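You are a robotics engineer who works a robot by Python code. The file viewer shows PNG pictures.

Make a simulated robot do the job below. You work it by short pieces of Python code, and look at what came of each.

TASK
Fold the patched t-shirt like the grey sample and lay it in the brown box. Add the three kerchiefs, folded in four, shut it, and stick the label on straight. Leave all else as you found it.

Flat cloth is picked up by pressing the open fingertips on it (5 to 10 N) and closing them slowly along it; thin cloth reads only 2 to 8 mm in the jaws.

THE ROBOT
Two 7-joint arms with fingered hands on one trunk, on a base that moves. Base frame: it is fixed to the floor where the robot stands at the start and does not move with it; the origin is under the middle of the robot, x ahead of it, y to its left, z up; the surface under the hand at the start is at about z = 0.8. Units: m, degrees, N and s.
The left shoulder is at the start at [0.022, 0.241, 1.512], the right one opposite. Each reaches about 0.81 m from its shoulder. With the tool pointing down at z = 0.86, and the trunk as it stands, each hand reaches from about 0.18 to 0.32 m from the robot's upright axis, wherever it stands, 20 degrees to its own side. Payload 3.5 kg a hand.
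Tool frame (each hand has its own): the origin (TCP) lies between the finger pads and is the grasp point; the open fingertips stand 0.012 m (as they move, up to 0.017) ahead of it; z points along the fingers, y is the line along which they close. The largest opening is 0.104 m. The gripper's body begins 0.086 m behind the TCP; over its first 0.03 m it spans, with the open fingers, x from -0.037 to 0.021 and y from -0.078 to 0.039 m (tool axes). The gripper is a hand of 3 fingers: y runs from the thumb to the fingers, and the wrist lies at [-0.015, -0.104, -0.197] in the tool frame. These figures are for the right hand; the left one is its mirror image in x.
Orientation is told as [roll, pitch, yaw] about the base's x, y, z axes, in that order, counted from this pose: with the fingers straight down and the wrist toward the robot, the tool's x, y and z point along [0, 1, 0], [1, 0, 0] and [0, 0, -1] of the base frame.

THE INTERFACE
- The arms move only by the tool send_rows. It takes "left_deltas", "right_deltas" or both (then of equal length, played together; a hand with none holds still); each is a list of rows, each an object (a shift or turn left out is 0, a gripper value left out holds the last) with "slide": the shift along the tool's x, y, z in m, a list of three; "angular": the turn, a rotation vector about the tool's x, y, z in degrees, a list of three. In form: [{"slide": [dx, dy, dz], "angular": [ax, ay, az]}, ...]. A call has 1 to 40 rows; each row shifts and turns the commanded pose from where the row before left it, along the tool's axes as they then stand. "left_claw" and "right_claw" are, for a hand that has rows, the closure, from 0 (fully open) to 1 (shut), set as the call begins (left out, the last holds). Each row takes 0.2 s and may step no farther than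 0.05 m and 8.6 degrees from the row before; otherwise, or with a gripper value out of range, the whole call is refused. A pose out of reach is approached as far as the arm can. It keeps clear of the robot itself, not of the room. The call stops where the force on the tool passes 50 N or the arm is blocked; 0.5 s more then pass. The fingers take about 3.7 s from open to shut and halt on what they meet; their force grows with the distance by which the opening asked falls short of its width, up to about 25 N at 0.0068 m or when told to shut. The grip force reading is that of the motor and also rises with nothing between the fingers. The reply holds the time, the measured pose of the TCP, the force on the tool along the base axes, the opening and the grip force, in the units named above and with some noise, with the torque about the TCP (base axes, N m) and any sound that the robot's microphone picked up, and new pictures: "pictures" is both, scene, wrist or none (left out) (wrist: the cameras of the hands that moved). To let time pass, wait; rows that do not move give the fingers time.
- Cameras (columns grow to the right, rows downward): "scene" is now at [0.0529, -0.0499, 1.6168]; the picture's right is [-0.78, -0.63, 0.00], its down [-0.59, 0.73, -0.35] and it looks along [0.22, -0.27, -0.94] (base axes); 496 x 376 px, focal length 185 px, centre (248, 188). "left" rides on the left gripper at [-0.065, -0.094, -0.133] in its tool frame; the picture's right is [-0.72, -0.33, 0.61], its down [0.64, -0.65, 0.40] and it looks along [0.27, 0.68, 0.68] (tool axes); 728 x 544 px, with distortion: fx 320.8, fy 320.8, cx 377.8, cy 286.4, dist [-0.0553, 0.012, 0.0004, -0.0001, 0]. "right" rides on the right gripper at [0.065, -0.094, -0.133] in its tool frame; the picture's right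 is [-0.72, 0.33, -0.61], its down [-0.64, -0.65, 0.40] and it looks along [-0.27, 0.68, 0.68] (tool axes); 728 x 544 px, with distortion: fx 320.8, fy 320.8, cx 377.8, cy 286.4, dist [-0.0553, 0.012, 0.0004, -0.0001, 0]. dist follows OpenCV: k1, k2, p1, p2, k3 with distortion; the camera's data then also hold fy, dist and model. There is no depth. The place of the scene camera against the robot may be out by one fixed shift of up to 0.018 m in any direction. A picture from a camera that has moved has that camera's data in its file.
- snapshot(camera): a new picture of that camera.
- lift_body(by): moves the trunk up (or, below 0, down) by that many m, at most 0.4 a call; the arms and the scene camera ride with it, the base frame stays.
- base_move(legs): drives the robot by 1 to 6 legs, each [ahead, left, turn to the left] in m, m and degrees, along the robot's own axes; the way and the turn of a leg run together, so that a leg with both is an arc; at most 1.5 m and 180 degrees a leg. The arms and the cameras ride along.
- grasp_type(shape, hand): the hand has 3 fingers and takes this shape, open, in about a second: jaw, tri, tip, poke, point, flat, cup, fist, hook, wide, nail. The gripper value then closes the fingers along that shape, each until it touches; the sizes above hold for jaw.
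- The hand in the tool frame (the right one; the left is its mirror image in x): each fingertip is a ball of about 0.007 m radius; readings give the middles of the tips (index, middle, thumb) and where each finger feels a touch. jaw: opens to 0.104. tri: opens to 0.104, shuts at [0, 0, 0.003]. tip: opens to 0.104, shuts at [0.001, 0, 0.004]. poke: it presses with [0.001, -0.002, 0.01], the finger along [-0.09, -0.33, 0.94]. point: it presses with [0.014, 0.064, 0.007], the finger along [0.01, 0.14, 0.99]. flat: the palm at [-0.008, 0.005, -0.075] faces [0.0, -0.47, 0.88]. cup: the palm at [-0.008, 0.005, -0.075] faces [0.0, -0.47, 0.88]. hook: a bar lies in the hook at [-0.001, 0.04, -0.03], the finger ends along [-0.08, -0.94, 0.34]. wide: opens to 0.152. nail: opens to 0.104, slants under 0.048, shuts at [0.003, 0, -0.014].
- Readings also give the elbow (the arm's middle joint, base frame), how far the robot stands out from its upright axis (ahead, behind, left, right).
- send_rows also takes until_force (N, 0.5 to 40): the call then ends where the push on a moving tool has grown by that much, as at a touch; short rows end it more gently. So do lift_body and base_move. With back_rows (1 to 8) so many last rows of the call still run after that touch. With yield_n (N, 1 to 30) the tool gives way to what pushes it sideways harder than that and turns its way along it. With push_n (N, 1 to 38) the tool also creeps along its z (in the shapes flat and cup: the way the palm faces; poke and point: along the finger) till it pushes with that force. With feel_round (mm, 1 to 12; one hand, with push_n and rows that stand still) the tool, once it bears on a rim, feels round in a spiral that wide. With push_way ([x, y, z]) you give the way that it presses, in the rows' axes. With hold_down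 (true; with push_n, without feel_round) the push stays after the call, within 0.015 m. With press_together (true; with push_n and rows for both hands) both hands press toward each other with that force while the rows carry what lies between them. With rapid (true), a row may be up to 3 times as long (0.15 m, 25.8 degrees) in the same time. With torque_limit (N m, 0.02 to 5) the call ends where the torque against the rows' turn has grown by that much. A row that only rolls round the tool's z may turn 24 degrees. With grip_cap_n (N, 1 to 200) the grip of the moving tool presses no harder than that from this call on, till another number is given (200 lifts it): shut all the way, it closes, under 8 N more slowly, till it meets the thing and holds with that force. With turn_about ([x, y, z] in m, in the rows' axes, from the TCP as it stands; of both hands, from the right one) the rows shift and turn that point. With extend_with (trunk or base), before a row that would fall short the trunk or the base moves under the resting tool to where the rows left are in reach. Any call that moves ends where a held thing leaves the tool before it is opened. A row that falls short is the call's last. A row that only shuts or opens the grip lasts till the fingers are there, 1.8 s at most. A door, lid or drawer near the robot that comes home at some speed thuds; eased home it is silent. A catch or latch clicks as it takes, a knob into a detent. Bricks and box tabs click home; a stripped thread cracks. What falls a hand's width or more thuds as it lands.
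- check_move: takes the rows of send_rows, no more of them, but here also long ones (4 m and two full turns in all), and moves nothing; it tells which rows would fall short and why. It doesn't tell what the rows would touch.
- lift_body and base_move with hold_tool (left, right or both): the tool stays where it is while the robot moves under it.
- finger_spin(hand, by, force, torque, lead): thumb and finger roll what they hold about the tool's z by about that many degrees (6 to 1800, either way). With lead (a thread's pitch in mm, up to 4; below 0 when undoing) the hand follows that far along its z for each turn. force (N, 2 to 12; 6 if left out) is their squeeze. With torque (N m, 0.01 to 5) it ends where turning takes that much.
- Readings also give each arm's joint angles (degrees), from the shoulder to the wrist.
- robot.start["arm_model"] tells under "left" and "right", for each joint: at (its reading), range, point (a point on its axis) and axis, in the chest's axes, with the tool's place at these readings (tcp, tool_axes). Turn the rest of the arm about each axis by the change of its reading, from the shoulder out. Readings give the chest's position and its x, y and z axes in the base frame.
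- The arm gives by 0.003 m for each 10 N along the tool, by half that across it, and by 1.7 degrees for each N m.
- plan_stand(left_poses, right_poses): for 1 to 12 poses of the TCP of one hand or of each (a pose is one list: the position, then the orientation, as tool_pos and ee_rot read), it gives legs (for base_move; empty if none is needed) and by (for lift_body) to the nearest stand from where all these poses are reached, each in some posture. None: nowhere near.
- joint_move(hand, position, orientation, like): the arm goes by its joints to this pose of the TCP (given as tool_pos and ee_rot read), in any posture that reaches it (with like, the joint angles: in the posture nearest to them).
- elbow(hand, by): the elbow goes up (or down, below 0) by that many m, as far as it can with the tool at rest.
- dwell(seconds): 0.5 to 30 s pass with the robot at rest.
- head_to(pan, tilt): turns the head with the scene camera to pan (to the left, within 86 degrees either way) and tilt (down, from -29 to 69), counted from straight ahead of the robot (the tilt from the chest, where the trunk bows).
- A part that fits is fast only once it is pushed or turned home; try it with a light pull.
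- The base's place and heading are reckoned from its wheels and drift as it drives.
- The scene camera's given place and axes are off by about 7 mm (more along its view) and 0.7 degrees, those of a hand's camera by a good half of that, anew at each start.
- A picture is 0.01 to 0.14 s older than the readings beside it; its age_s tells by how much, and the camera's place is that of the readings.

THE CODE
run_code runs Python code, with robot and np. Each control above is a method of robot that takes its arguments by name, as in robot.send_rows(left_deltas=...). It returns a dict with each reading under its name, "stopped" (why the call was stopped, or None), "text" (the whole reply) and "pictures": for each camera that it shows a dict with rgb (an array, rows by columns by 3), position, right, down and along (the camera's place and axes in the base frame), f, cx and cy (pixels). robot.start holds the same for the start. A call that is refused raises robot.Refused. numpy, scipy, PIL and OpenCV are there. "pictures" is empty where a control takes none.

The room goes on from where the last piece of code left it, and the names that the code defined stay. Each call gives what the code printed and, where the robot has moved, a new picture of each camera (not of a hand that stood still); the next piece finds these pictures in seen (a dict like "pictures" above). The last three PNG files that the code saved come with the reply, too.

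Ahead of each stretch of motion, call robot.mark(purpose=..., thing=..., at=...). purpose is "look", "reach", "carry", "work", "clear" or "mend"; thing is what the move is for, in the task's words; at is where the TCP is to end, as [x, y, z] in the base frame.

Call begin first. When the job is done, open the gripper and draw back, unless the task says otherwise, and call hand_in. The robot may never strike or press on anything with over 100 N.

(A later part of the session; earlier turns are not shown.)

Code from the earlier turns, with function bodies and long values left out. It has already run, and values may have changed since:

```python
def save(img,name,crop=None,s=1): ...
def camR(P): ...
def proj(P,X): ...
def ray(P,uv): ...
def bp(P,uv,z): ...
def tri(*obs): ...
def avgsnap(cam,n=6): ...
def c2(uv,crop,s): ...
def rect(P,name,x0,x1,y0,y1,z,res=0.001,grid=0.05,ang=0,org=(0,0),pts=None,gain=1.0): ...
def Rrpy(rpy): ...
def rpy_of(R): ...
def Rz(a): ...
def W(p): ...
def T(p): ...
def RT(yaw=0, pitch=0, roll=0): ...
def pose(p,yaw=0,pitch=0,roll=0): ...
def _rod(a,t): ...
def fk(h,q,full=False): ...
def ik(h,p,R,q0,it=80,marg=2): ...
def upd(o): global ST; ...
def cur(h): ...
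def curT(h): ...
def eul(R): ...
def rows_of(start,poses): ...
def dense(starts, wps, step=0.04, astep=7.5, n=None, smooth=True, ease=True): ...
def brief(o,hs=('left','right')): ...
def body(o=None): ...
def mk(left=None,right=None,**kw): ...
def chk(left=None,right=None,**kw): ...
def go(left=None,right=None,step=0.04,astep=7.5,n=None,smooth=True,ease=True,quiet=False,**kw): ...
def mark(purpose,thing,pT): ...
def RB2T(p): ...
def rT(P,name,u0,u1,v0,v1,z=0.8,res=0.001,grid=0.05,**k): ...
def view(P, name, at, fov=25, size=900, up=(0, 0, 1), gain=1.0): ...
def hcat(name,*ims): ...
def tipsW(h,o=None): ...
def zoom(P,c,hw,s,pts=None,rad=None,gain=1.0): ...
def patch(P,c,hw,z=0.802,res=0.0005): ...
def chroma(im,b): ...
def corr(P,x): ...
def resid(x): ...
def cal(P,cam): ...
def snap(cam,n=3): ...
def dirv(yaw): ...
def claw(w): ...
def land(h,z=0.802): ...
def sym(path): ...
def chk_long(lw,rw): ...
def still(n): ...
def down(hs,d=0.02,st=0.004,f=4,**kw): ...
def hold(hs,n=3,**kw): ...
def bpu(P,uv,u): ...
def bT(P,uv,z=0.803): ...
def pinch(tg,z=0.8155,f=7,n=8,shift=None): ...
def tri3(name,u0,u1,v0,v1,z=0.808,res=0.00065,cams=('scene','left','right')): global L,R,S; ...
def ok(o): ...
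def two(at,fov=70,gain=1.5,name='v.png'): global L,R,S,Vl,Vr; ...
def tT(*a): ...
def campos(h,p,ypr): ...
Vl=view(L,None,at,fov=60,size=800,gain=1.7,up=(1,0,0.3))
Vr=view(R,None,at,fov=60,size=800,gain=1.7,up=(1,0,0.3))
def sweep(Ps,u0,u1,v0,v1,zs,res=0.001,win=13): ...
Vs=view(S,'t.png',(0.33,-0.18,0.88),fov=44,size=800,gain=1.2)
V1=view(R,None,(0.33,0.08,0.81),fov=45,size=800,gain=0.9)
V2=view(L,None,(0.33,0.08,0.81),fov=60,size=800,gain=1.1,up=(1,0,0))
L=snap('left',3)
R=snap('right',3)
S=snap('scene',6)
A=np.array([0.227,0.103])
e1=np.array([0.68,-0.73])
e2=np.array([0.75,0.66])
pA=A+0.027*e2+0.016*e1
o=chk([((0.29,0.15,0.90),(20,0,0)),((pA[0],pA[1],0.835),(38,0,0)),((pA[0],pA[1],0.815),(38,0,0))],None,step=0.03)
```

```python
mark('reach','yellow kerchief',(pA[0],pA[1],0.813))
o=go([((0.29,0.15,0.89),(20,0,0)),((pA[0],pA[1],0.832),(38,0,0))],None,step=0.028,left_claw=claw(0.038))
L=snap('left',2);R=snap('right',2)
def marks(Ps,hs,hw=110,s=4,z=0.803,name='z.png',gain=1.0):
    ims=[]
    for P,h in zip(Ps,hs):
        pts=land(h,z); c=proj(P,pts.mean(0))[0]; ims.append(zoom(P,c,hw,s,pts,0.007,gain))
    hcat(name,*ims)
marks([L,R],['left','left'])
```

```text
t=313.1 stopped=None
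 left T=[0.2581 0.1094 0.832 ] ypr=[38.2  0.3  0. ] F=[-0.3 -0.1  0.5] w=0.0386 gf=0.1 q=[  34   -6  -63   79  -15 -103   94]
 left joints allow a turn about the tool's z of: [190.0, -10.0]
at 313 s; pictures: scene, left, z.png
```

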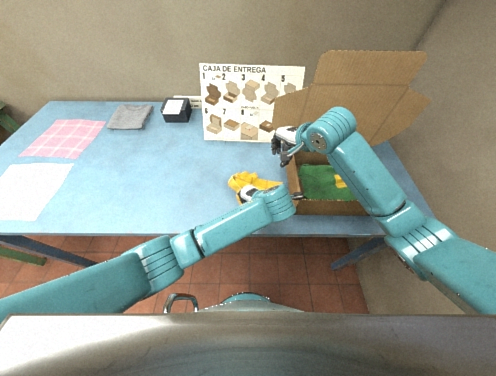

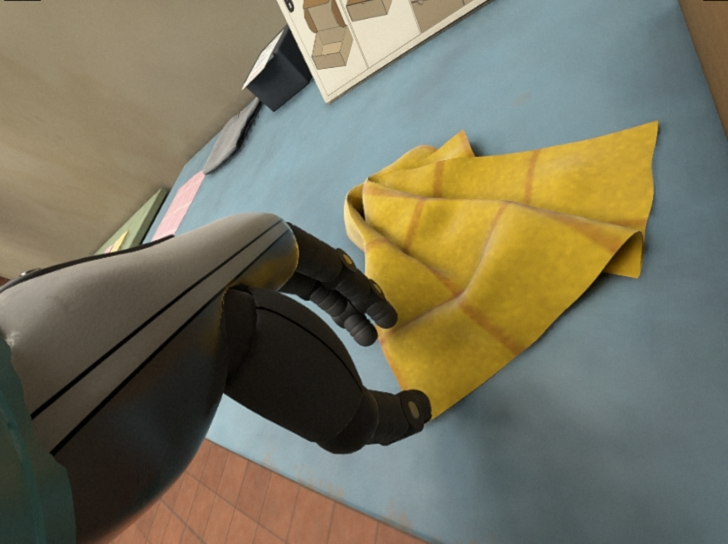

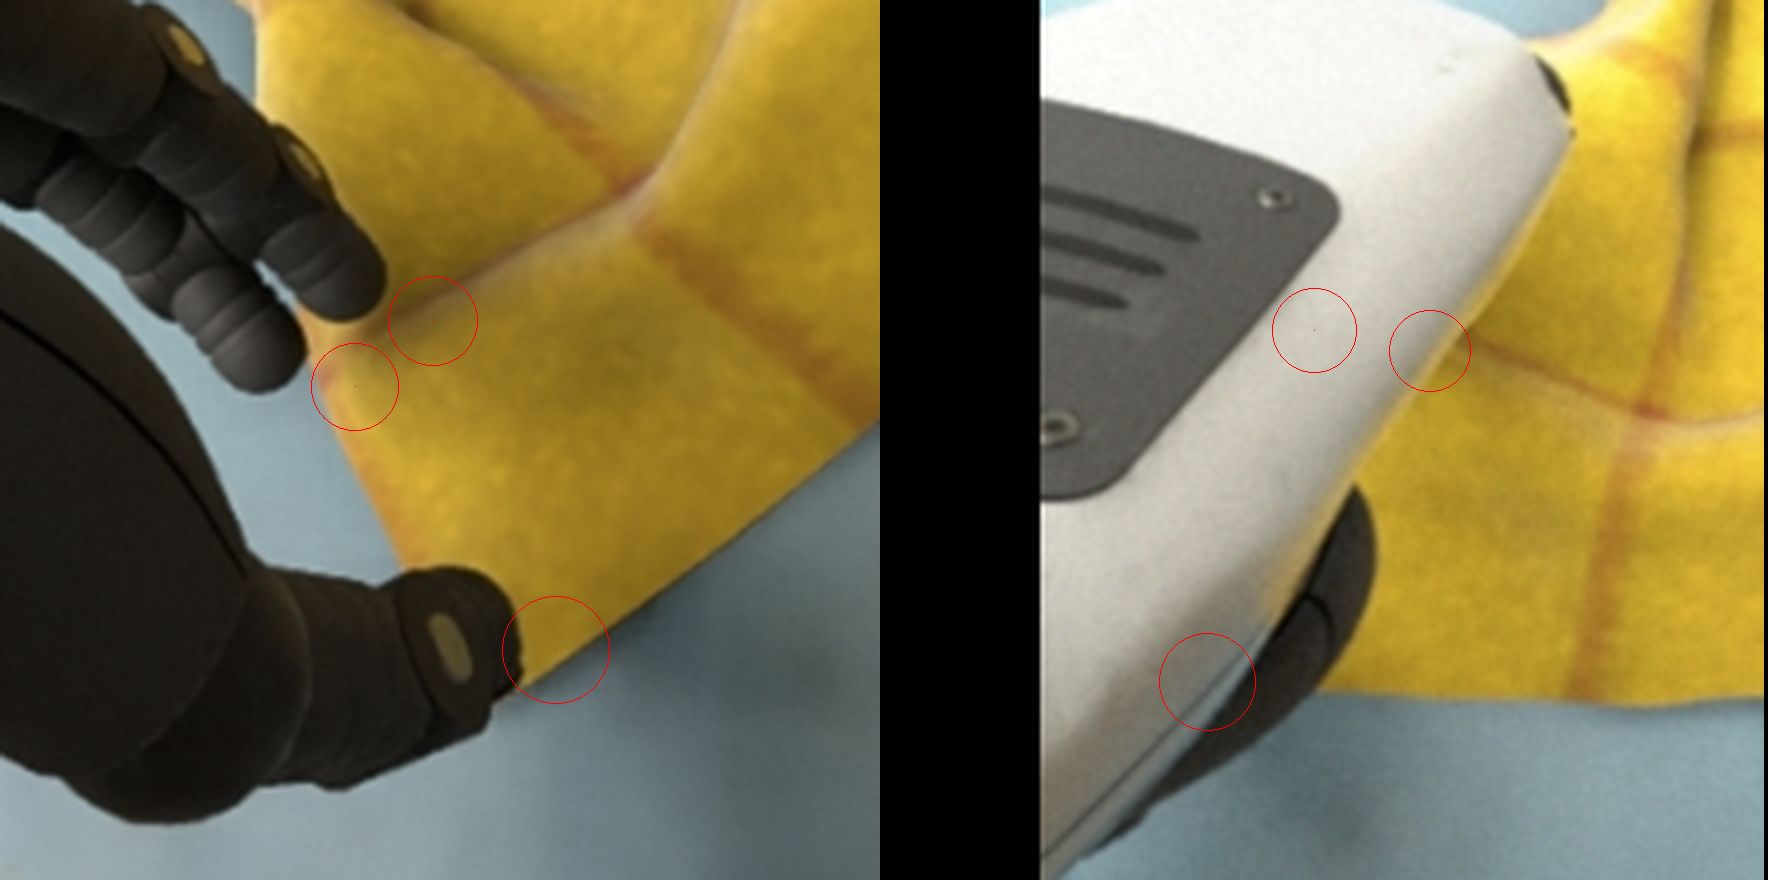

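```python
o=pinch({'left':None},z=0.8145,f=7,n=8)
if o['left_finger_force']>15:
    mark('work','yellow kerchief',(0.27,0.30,0.835))
    o=go([((0.255,0.125,0.83),(36,0,0)),((0.255,0.22,0.835),(27,0,0)),((0.27,0.30,0.83),(18,0,0))],None,step=0.02,left_claw=1)
tri3('t.png',0.17,0.50,-0.04,0.36,z=0.806,res=0.00065)
```

```text
pressed [('left', 0.812, 6.9, 0.0386)]
t=320.1 stopped=None
 left T=[0.2587 0.1069 0.8126] ypr=[37.9  0.2 -0.3] F=[ 0.  -0.5  5.7] w=0.0000 gf=25.1 q=[  36   -6  -68   75  -10 -100   99]
 left_mean force: [-0.66, -0.44, 6.64] | right_mean force: [0.44, -0.01, 0.36] | left joints allow a turn about the tool's z of: [180.0, -10.0]
t=322.8 stopped=None
 left T=[0.2694 0.3009 0.8271] ypr=[18.2 -0.2  0.2] F=[-0.4 -0.7  0.1] w=0.0000 gf=25.4 q=[ 34  36 -63 108   5 -83  80]
 left joints allow a turn about the tool's z of: [230.0, -80.0]
at 323 s; pictures: scene, left, t.png
```

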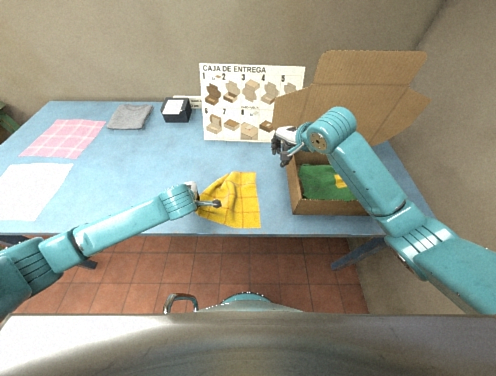

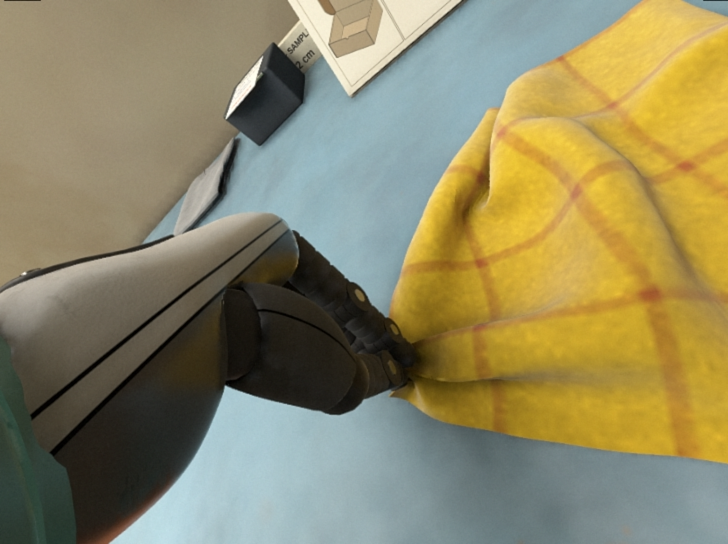

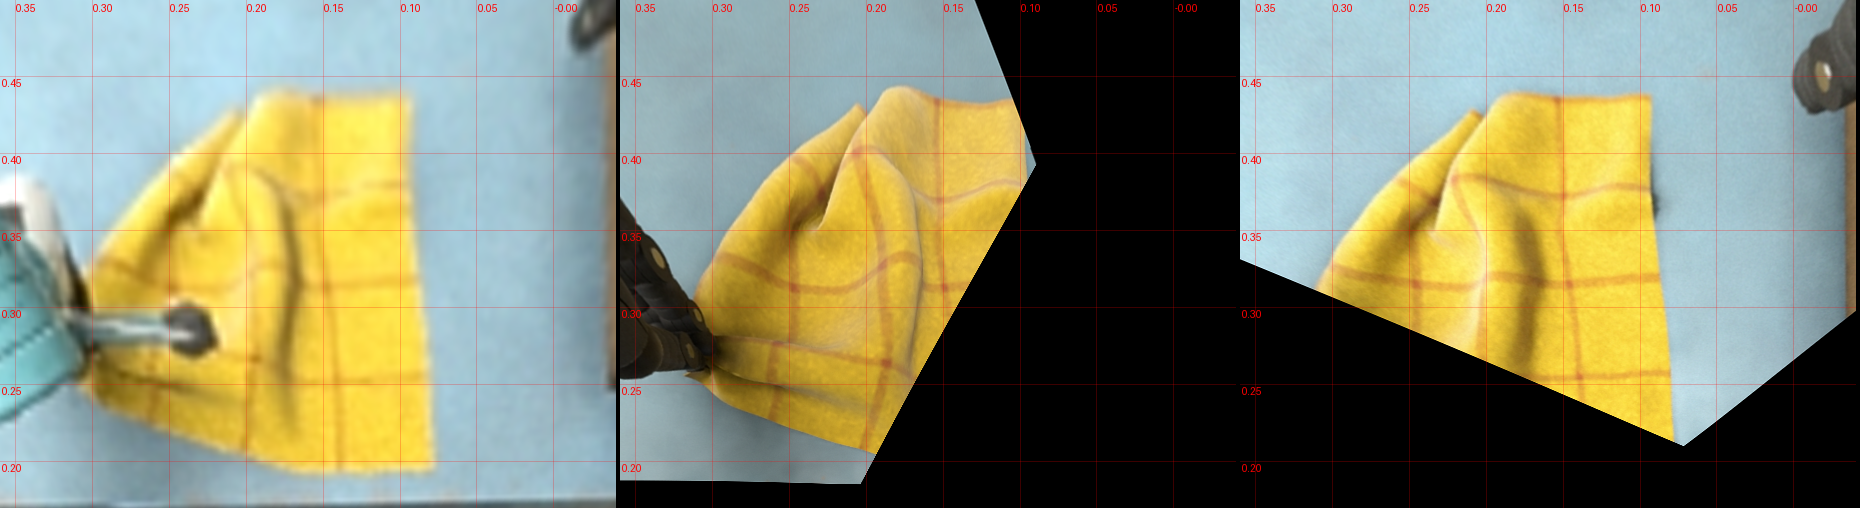

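```python
mark('reach','yellow kerchief',(0.223,0.096,0.813))
o=go([((0.26,0.298,0.829),(10,0,0)),((0.245,0.296,0.83),(3,0,0))],[((0.27,0.075,0.90),(10,0,0)),((0.223,0.096,0.83),(2,0,0))],step=0.028,left_claw=1,right_claw=claw(0.038))
L=snap('left',2);R=snap('right',2)
marks([R,L],['right','right'])
```

```text
t=325.0 stopped=None
 left T=[0.2449 0.2965 0.8299] ypr=[ 3.   0.1 -0. ] F=[0.  0.4 0.6] w=0.0000 gf=25.1 q=[ 34  43 -67 114   8 -73  73]
 right T=[0.2232 0.0962 0.8294] ypr=[ 2.   0.1 -0.1] F=[ 0.3 -0.1  0.7] w=0.0381 gf=0.1 q=[ 18  10 -54 106 -13 -84  54]
 left joints allow a turn about the tool's z of: [60.0, -60.0] | right joints allow a turn about the tool's z of: [30.0, -230.0]
at 325 s; pictures: scene, right, left, z.png
```

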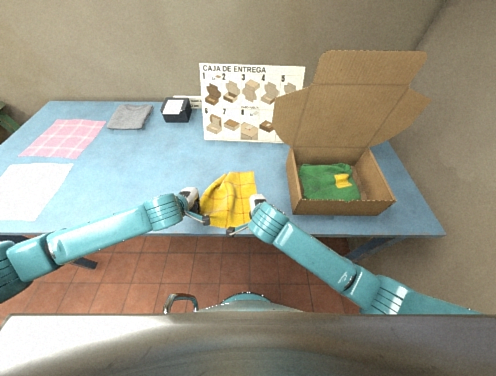

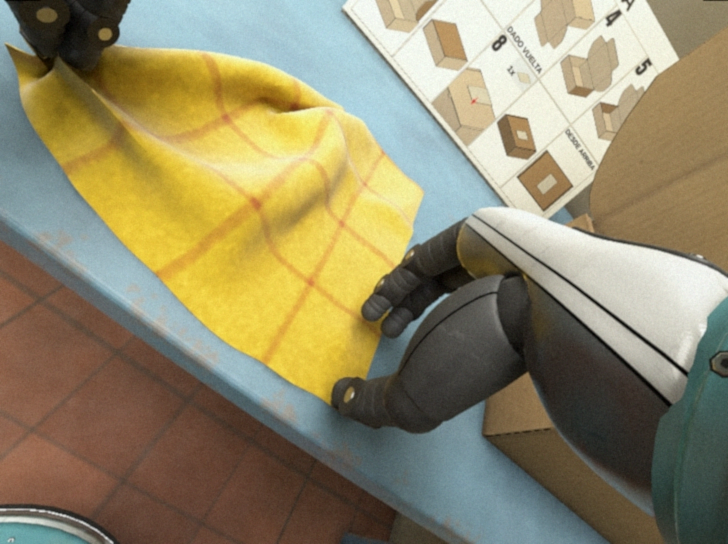

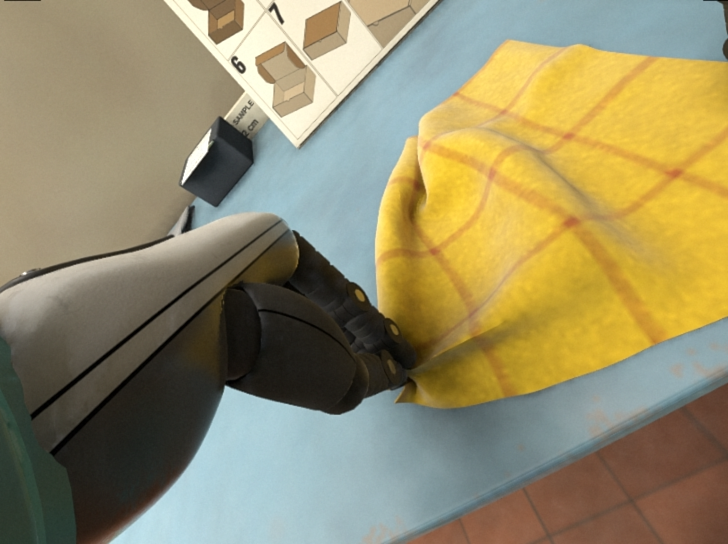

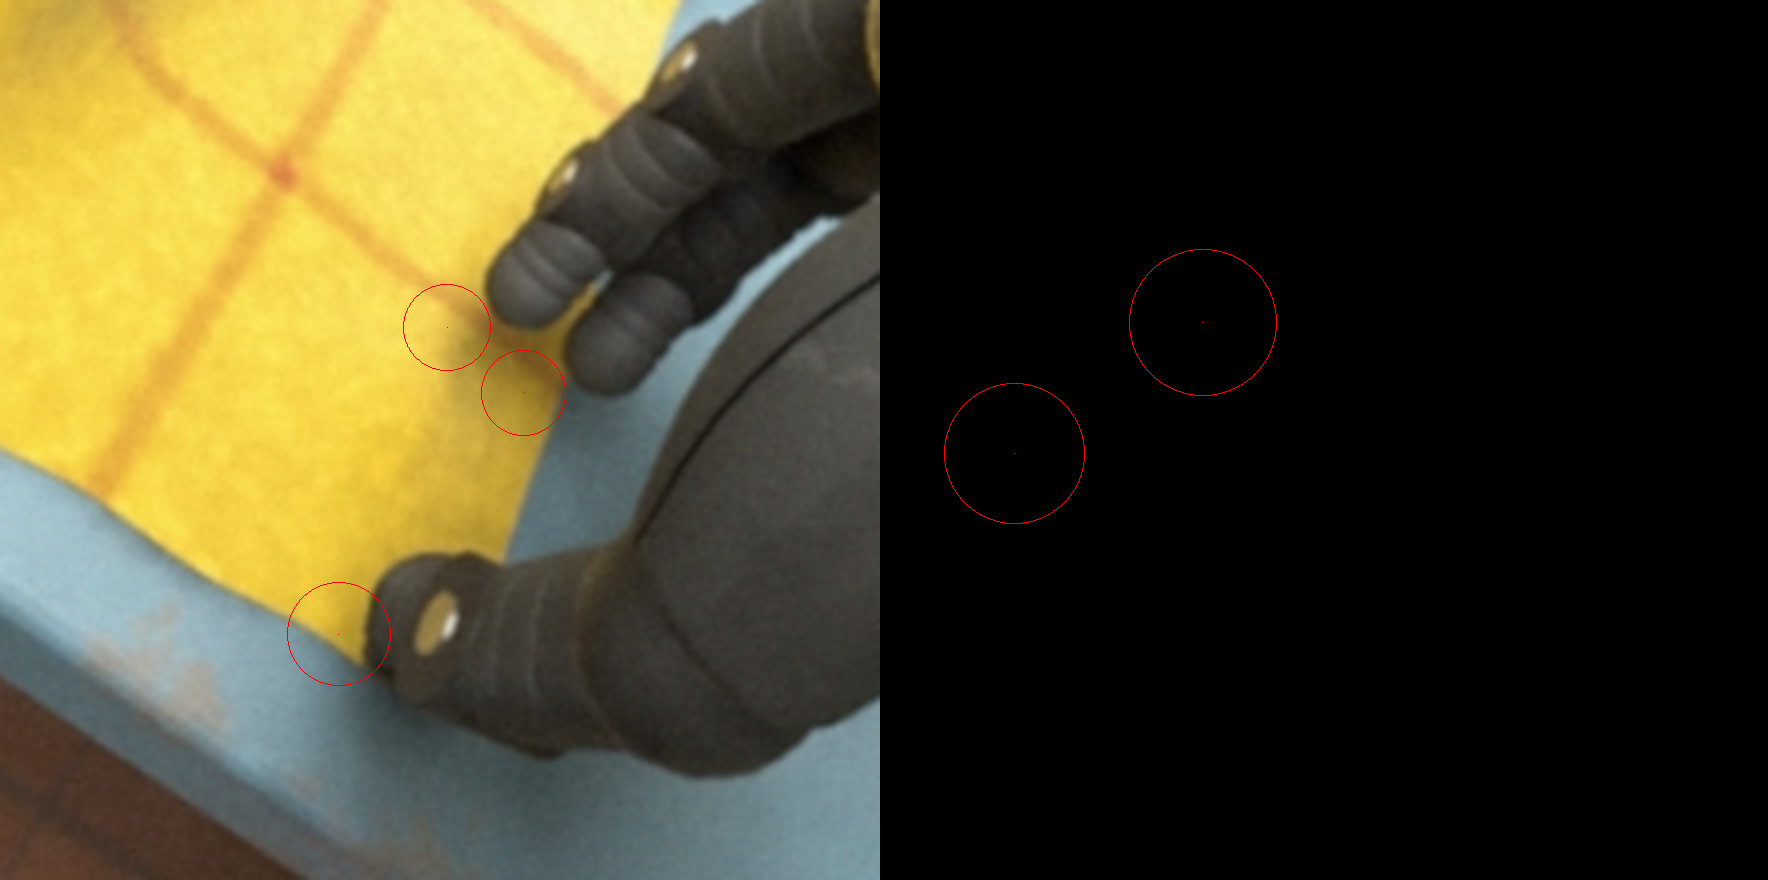

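```python
o=pinch({'right':(0.223,0.095)},z=0.8145,f=7,n=8)
if o['right_finger_force']>15 and o['left_finger_force']>15:
    mark('work','yellow kerchief',(0.27,0.30,1.03))
    vc=0.195
    l,r=sym([(0.245,0.103,0.87,0,0,0),(0.268,0.104,0.96,-2,4,0),(0.272,0.105,1.035,-3,6,0)])
    o=go(l,r,step=0.025,left_claw=1,right_claw=1)
two((0.27,0.195,0.93),fov=90,gain=1.0)
Vs=view(S,'t.png',(0.27,0.195,0.90),fov=44,size=800,gain=1.0)
```

```text
pressed [('right', 0.8122, 5.3, 0.0381)]
t=330.5 stopped=None
 right T=[0.2232 0.0954 0.8126] ypr=[2.1 0.2 0. ] F=[0.7 0.7 6.7] w=0.0000 gf=25.1 q=[ 18  10 -55 103 -14 -80  55]
 left_mean force: [-0.17, 0.18, 0.54] | right_mean force: [0.71, 0.25, 6.51] | right joints allow a turn about the tool's z of: [30.0, -230.0]
t=333.2 stopped=None
 left T=[0.2727 0.2998 1.035 ] ypr=[-3.1  5.5 -0.1] F=[ 0.   0.2 -0.7] w=0.0000 gf=24.9 q=[ 53  48 -54 133  32 -91  62]
 right T=[0.2722 0.0897 1.0316] ypr=[ 2.8  5.8 -0.1] F=[0.1 0.1 0. ] w=0.0000 gf=25.0 q=[  37    3  -45  121   -5 -111   41]
 left joints allow a turn about the tool's z of: [240.0, -30.0] | right joints allow a turn about the tool's z of: [10.0, -240.0]
at 339 s; pictures: scene, right, left, v.png, t.png
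```

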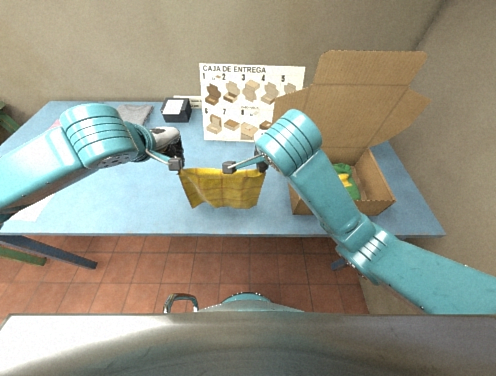

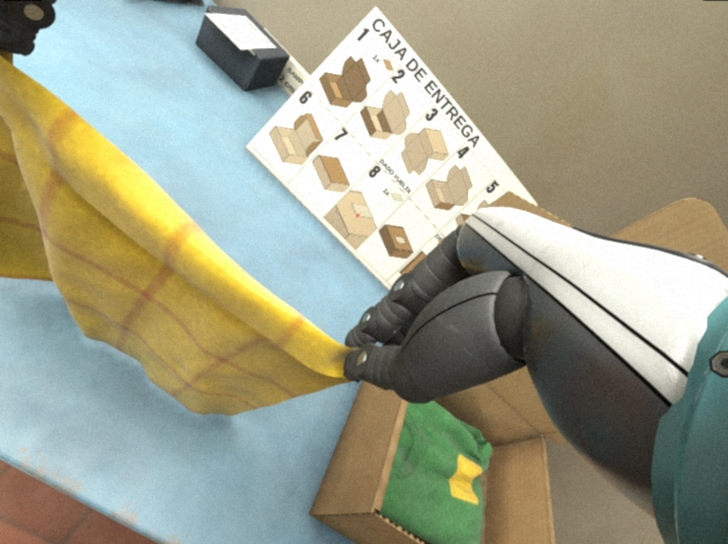

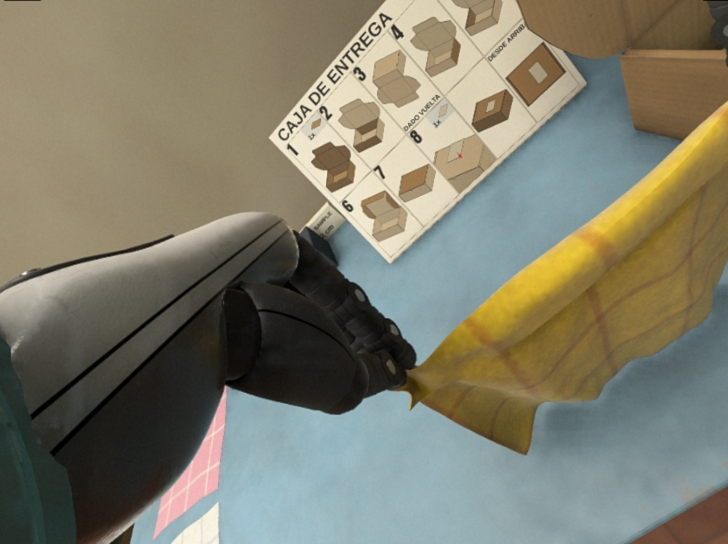

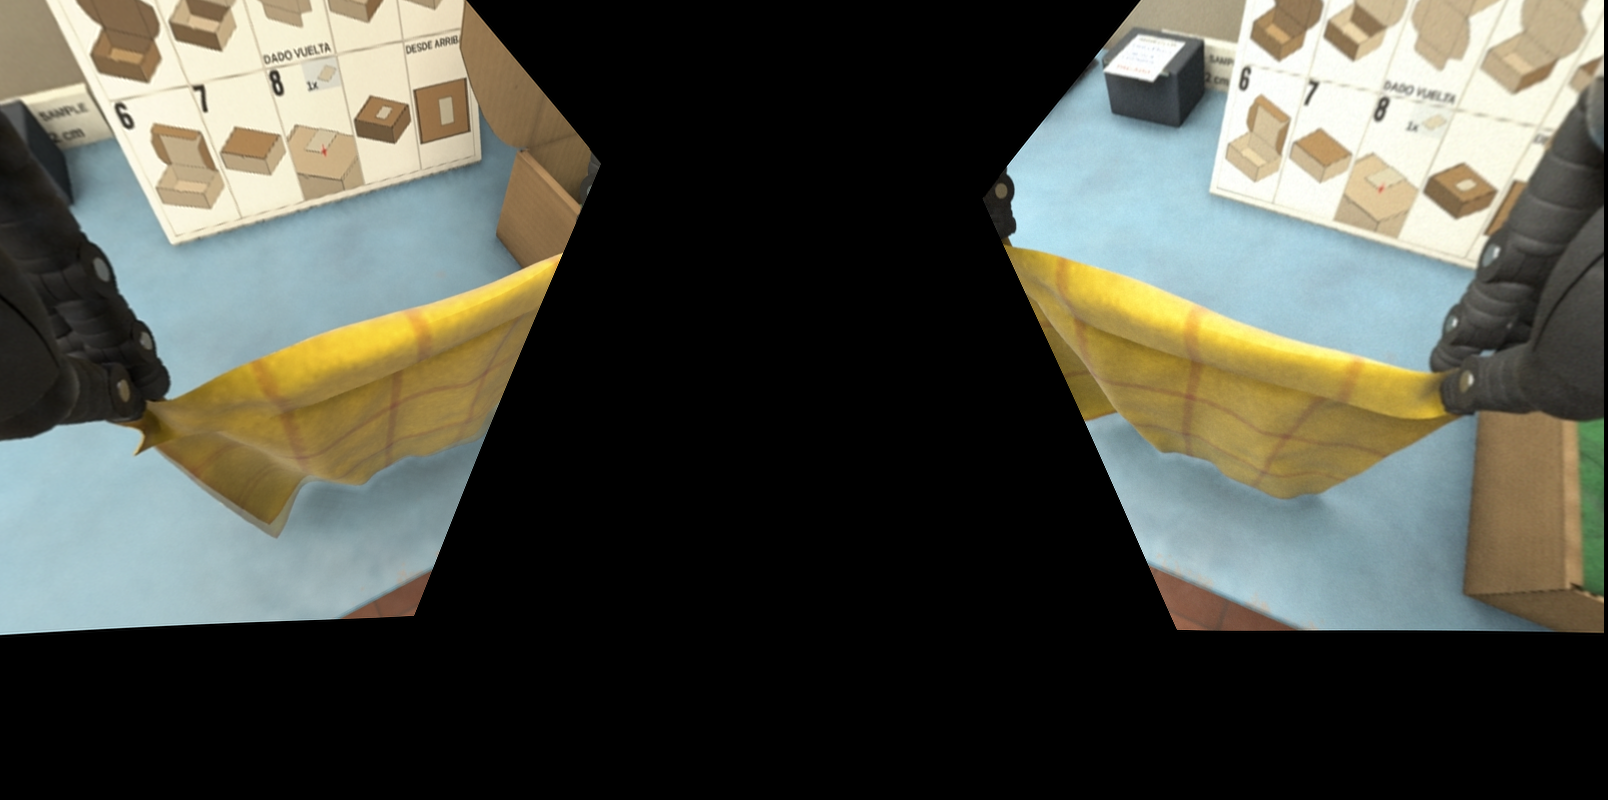

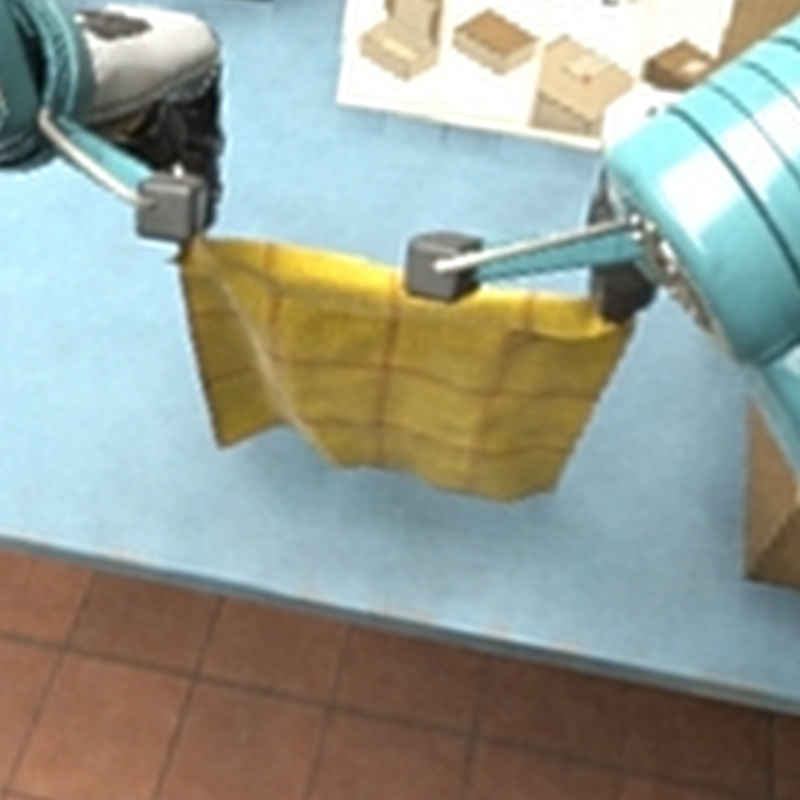

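```python
print('BL',tT((Vl,(277,537)),(Vs,(222,447))))
print('BR',tT((Vr,(516,492)),(Vs,(553,492))))
print('mid',tT((Vl,(392,462)),(Vr,(388,457)),(Vs,(383,468))))
print('wave',tT((Vl,(365,484)),(Vr,(358,450)),(Vs,(335,465))),tT((Vl,(305,480)),(Vs,(283,422))))
print('3/4',tT((Vr,(455,487)),(Vs,(472,493))),tT((Vr,(483,499)),(Vs,(512,502))))
print('flap mid',tT((Vl,(425,358)),(Vr,(383,350)),(Vs,(396,308))),'top',tT((Vl,(412,310)),(Vr,(393,306))))
print('grid mid',tT((Vl,(397,412)),(Vr,(383,392)),(Vs,(389,367))),tT((Vl,(394,440)),(Vr,(384,430)),(Vs,(385,424))))
```

```text
BL (array([0.2419, 0.3065, 0.8493]), [array([ 1. , -0.9]), array([-1.4,  0.1])])
BR (array([0.286 , 0.0908, 0.7997]), [array([-1.3,  0.3]), array([ 1.6, -0.7])])
mid (array([0.2662, 0.205 , 0.822 ]), [array([-0.6,  0.4]), array([-0.2,  0.7]), array([ 1.1, -0.9])])
wave (array([0.2596, 0.2337, 0.8243]), [array([-1.6, -1.8]), array([-3.5,  1.6]), array([4.6, 0.3])]) (array([0.2783, 0.277 , 0.8341]), [array([-0.3,  0.4]), array([ 0.5, -0.2])])
3/4 (array([0.2666, 0.1435, 0.8109]), [array([-1.7, -0.1]), array([ 2.2, -0.2])]) (array([0.2659, 0.1171, 0.8106]), [array([-0.9,  0. ]), array([ 1.1, -0.2])])
flap mid (array([0.248 , 0.1933, 1.0135]), [array([ 0.2, -3.1]), array([1.2, 1.8]), array([-2.7,  0.8])]) top (array([0.2604, 0.1941, 1.0292]), [array([0.1, 0.5]), array([ 0.2, -0.5])])
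grid mid (array([0.2601, 0.2016, 0.9458]), [array([-0.2, -5.8]), array([0.4, 5.5]), array([-4.5, -0.5])]) (array([0.2631, 0.2037, 0.8839]), [array([-1.,  0.]), array([1.5, 3.2]), array([-1.4, -2.9])])
at 339 s; pictures: none, as the robot has not moved
```

```python
mark('work','yellow kerchief',(0.42,0.30,0.875))
l=[((0.275,0.301,0.995),(-3,5,0)),((0.31,0.301,0.965),(-3,4,0)),((0.37,0.301,0.915),(-3,2,0)),((0.425,0.301,0.872),(-3,0,0))]
r=[((0.275,0.09,1.035),(3,5,0)),((0.31,0.09,1.005),(3,4,0)),((0.37,0.09,0.955),(3,2,0)),((0.425,0.09,0.914),(3,0,0))]
o=chk(l,r,step=0.018)
if ok(o): o=go(l,r,step=0.018,left_claw=1,right_claw=1)
tri3('t.png',0.20,0.48,0.03,0.36,z=0.804,res=0.00055)
```

```text
14 rows: every row is in reach
left fingertips at the last pose, as now bent (base frame): [[0.506, 0.101, 0.871], [0.519, 0.115, 0.869], [0.509, 0.111, 0.87]]
right fingertips at the last pose, as now bent (base frame): [[0.429, -0.084, 0.91], [0.419, -0.099, 0.911], [0.416, -0.085, 0.911]]
t=344.9 stopped=None
 left T=[0.4267 0.3017 0.8727] ypr=[-3.   0.3 -0.2] F=[-0.5 -2.   0.9] w=0.0000 gf=24.6 q=[ 54  28 -62  76  30 -58  44]
 right T=[0.4249 0.0904 0.9134] ypr=[ 3.1  0.1 -0.1] F=[-0.   1.5  0.4] w=0.0000 gf=24.5 q=[ 51   3 -48  71  10 -74  43]
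 left joints allow a turn about the tool's z of: [70.0, -80.0] | right joints allow a turn about the tool's z of: [60.0, -80.0]
at 351 s; pictures: scene, right, left, t.png
```

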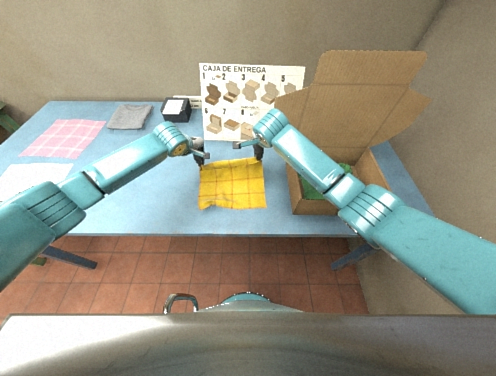

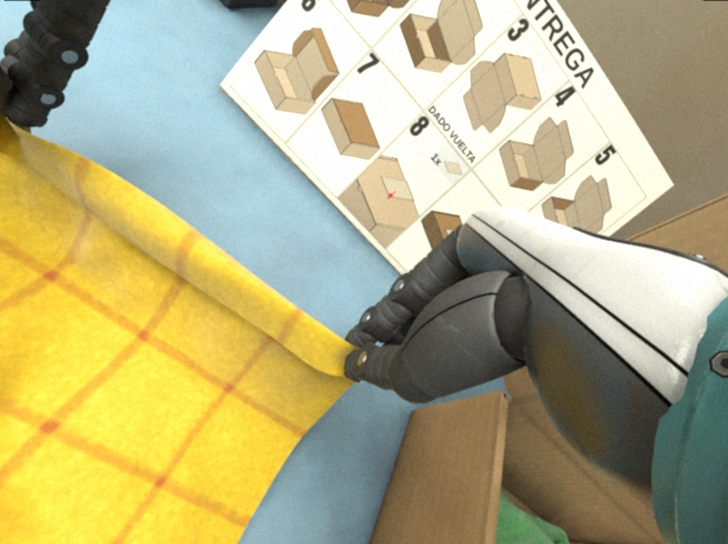

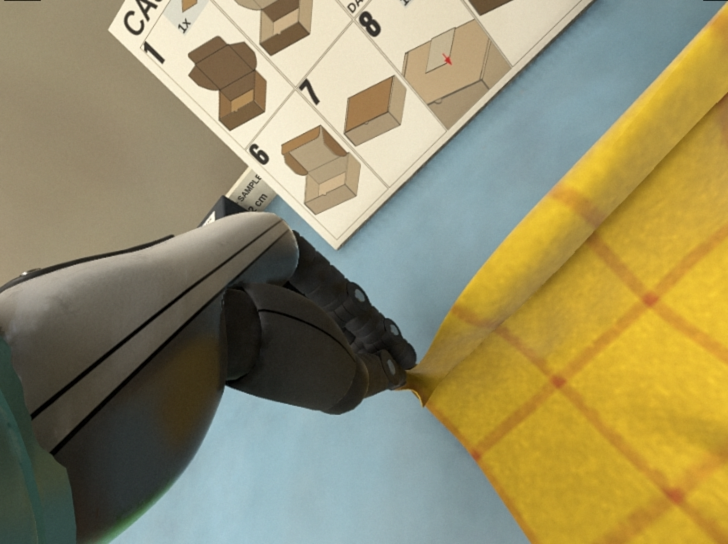

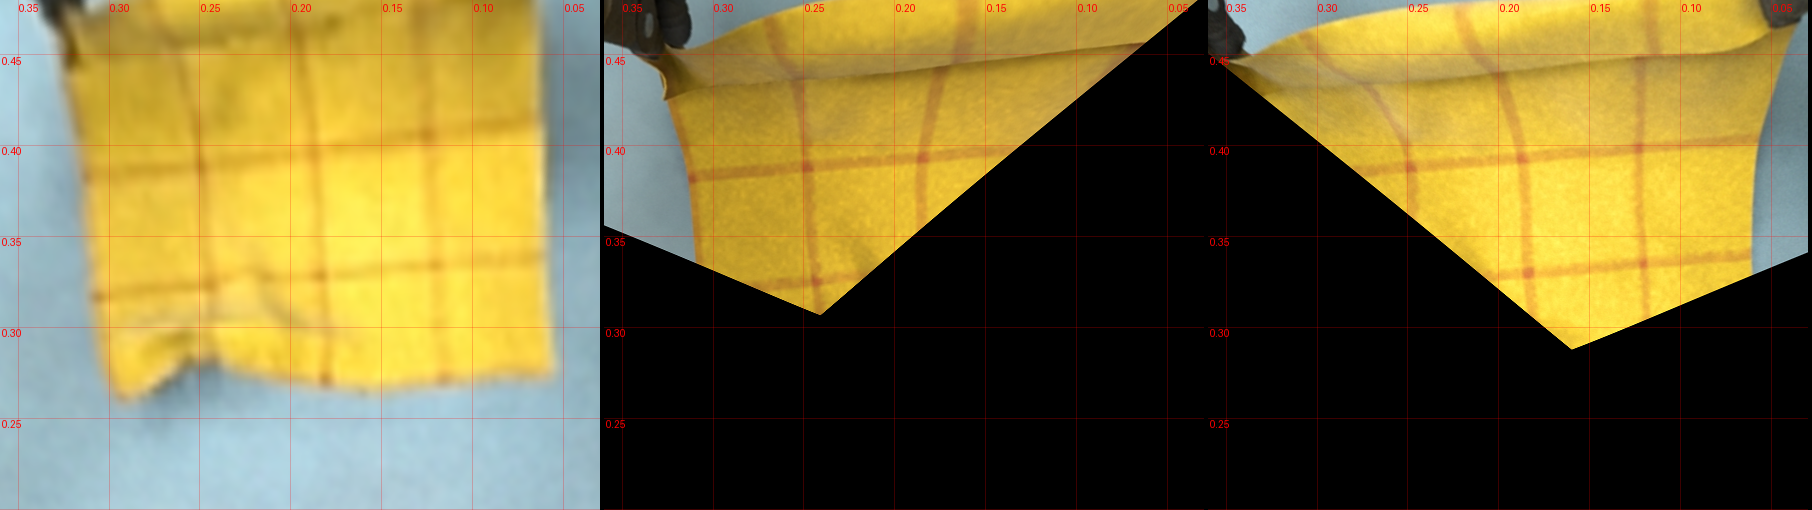

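```python
mark('work','yellow kerchief',(0.325,0.29,0.832))
l=[((0.395,0.297,0.872),(0,0,0)),((0.355,0.293,0.860),(2,0,0)),((0.324,0.289,0.834),(3,0,0))]
r=[((0.39,0.088,0.897),(3,0,0)),((0.35,0.083,0.875),(3,0,0)),((0.322,0.080,0.836),(3,0,0))]
o=go(l,r,step=0.014,left_claw=1,right_claw=1)
tri3('t.png',0.20,0.48,0.03,0.36,z=0.808,res=0.00055)
```

```text
t=354.5 stopped=None
 left T=[0.3232 0.2893 0.8333] ypr=[ 2.9 -0.1  0.5] F=[-0.   0.3 -0.1] w=0.0000 gf=25.4 q=[ 41  34 -64  98  14 -68  64]
 right T=[0.3216 0.0798 0.8365] ypr=[ 3.  -0.3 -0.1] F=[0.  0.  0.9] w=0.0000 gf=25.2 q=[ 34  11 -54  90   1 -76  52]
 left joints allow a turn about the tool's z of: [130.0, -130.0] | right joints allow a turn about the tool's z of: [60.0, -120.0]
at 357 s; pictures: scene, right, left, t.png
```

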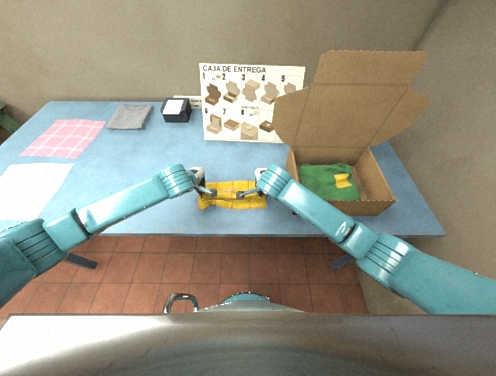

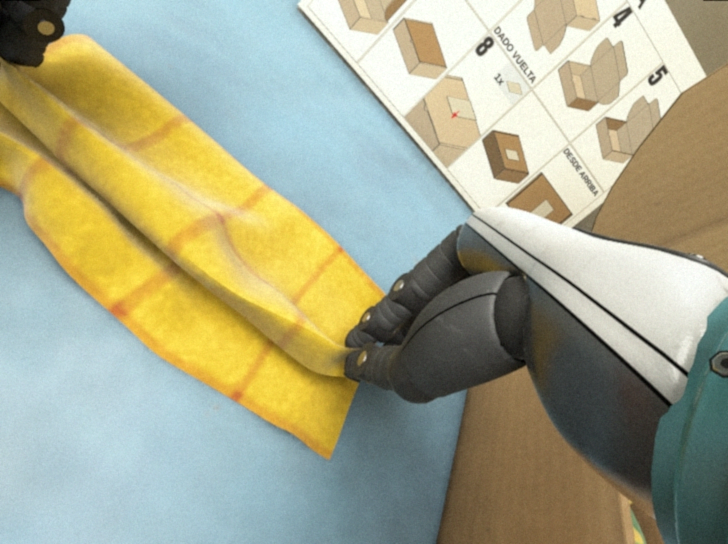

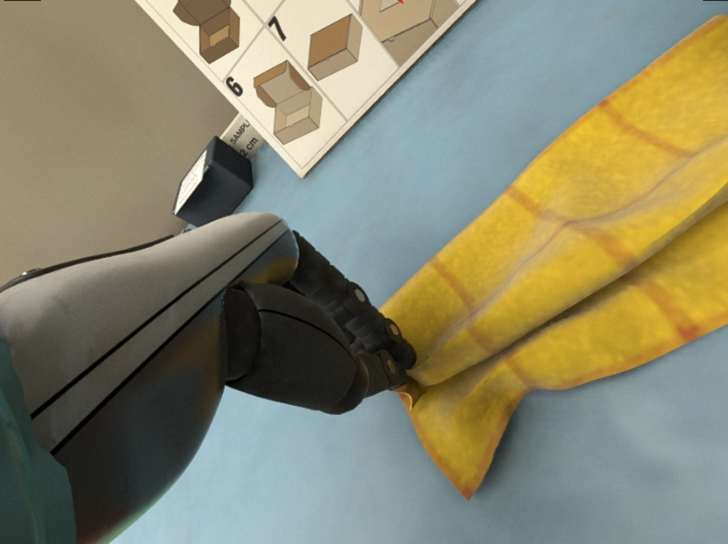

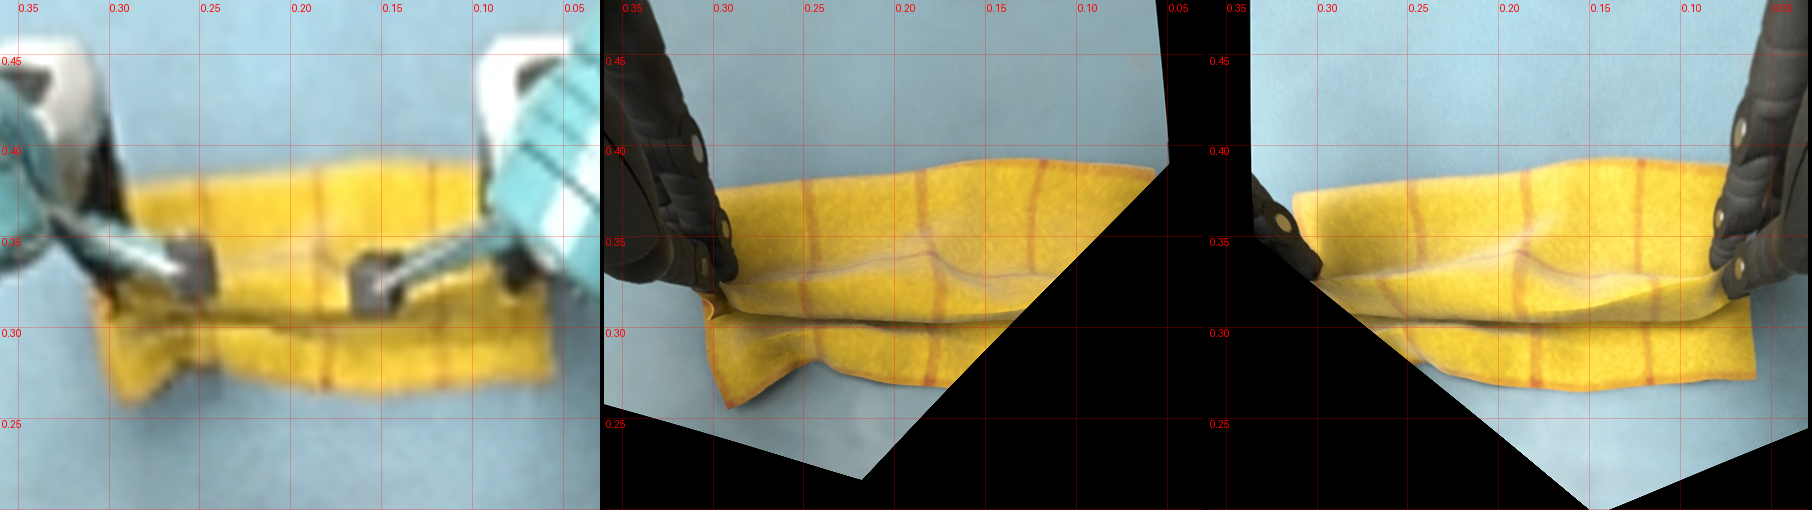

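```python
mark('work','yellow kerchief',(0.315,0.29,0.845))
l=[((0.317,0.289,0.846),(3,-32,0))]
r=[((0.315,0.079,0.850),(3,-32,0))]
o=chk(l,r,step=0.014)
if ok(o): o=go(l,r,step=0.014,astep=6,left_claw=1,right_claw=1)
tri3('t.png',0.20,0.48,0.03,0.36,z=0.812,res=0.00055)
```

```text
5 rows: every row is in reach
left fingertips at the last pose, as now bent (base frame): [[0.401, 0.133, 0.846], [0.411, 0.148, 0.842], [0.403, 0.143, 0.847]]
right fingertips at the last pose, as now bent (base frame): [[0.322, -0.049, 0.846], [0.313, -0.065, 0.849], [0.311, -0.051, 0.853]]
t=358.9 stopped=None
 left T=[0.3171 0.2888 0.8462] ypr=[  2.9 -31.8  -0.2] F=[-0.8 -1.7  1.3] w=0.0000 gf=24.4 q=[ 55  24 -61  72  50 -84  42]
 right T=[0.3149 0.079  0.8504] ypr=[  3.2 -31.9   0.4] F=[ 0.  -0.1 -0.4] w=0.0000 gf=24.6 q=[ 49   0 -44  62  27 -92  36]
 left joints allow a turn about the tool's z of: [70.0, -70.0] | right joints allow a turn about the tool's z of: [50.0, -60.0]
at 365 s; pictures: scene, right, left, t.png
```

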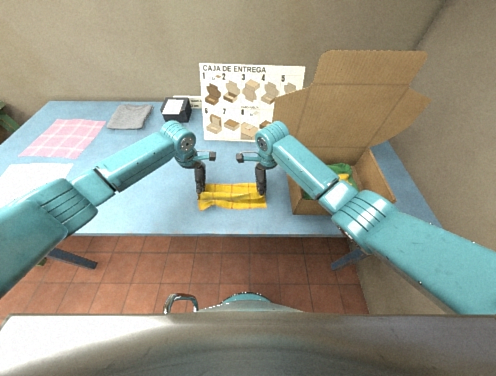

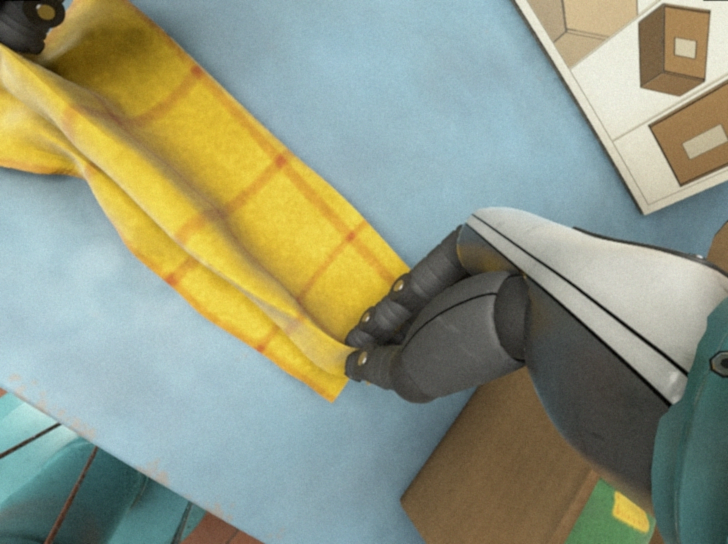

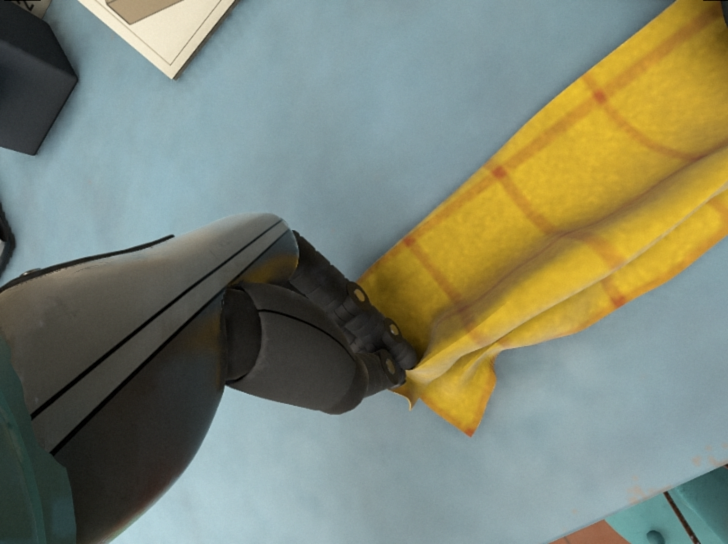

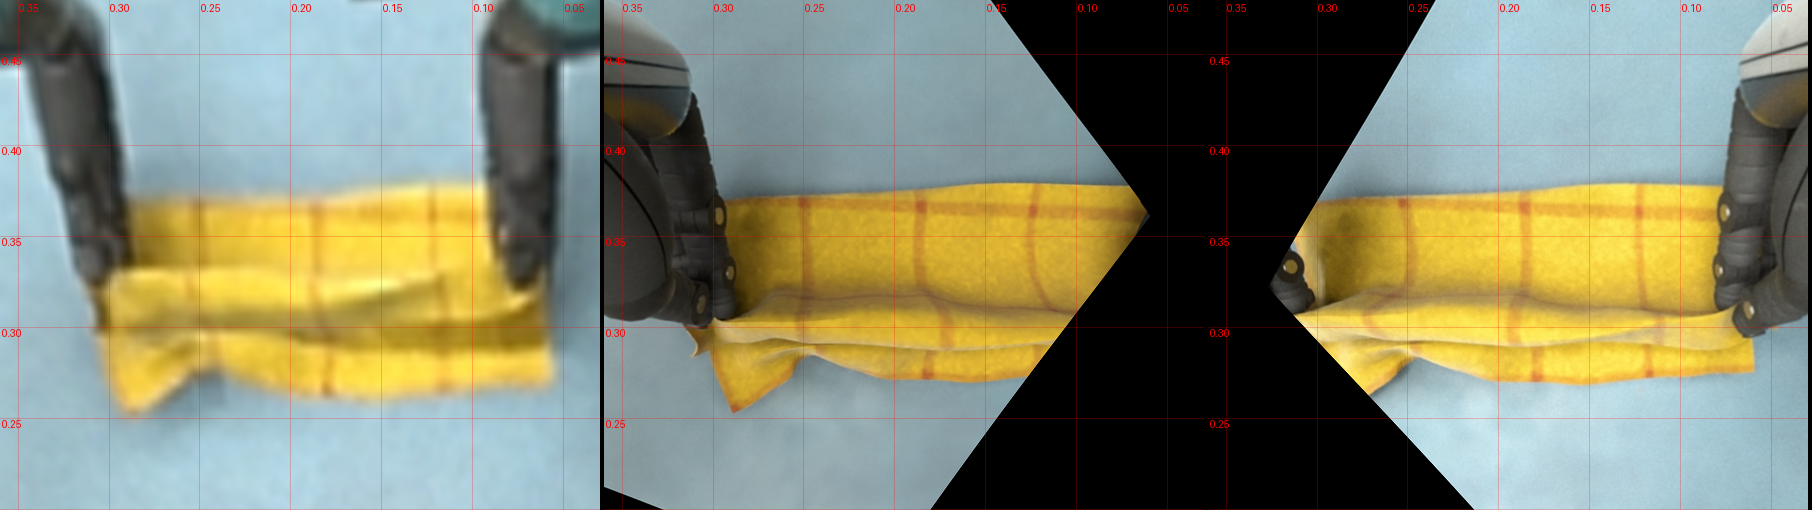

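```python
l=[((0.365,0.294,0.872),(3,-12,0)),((0.42,0.296,0.868),(2,8,0)),((0.452,0.298,0.832),(2,18,0)),((0.485,0.298,0.83),(2,20,0))]
r=[((0.375,0.084,0.876),(3,-12,0)),((0.435,0.086,0.868),(3,8,0)),((0.468,0.087,0.832),(3,18,0)),((0.50,0.087,0.83),(3,20,0))]
o=chk(l,r,step=0.016)
```

```text
13 rows: every row is in reach
left fingertips at the last pose, as now bent (base frame): [[0.561, 0.073, 0.828], [0.573, 0.087, 0.828], [0.562, 0.083, 0.827]]
right fingertips at the last pose, as now bent (base frame): [[0.497, -0.117, 0.827], [0.489, -0.133, 0.827], [0.486, -0.119, 0.824]]
at 369 s; pictures: scene
```

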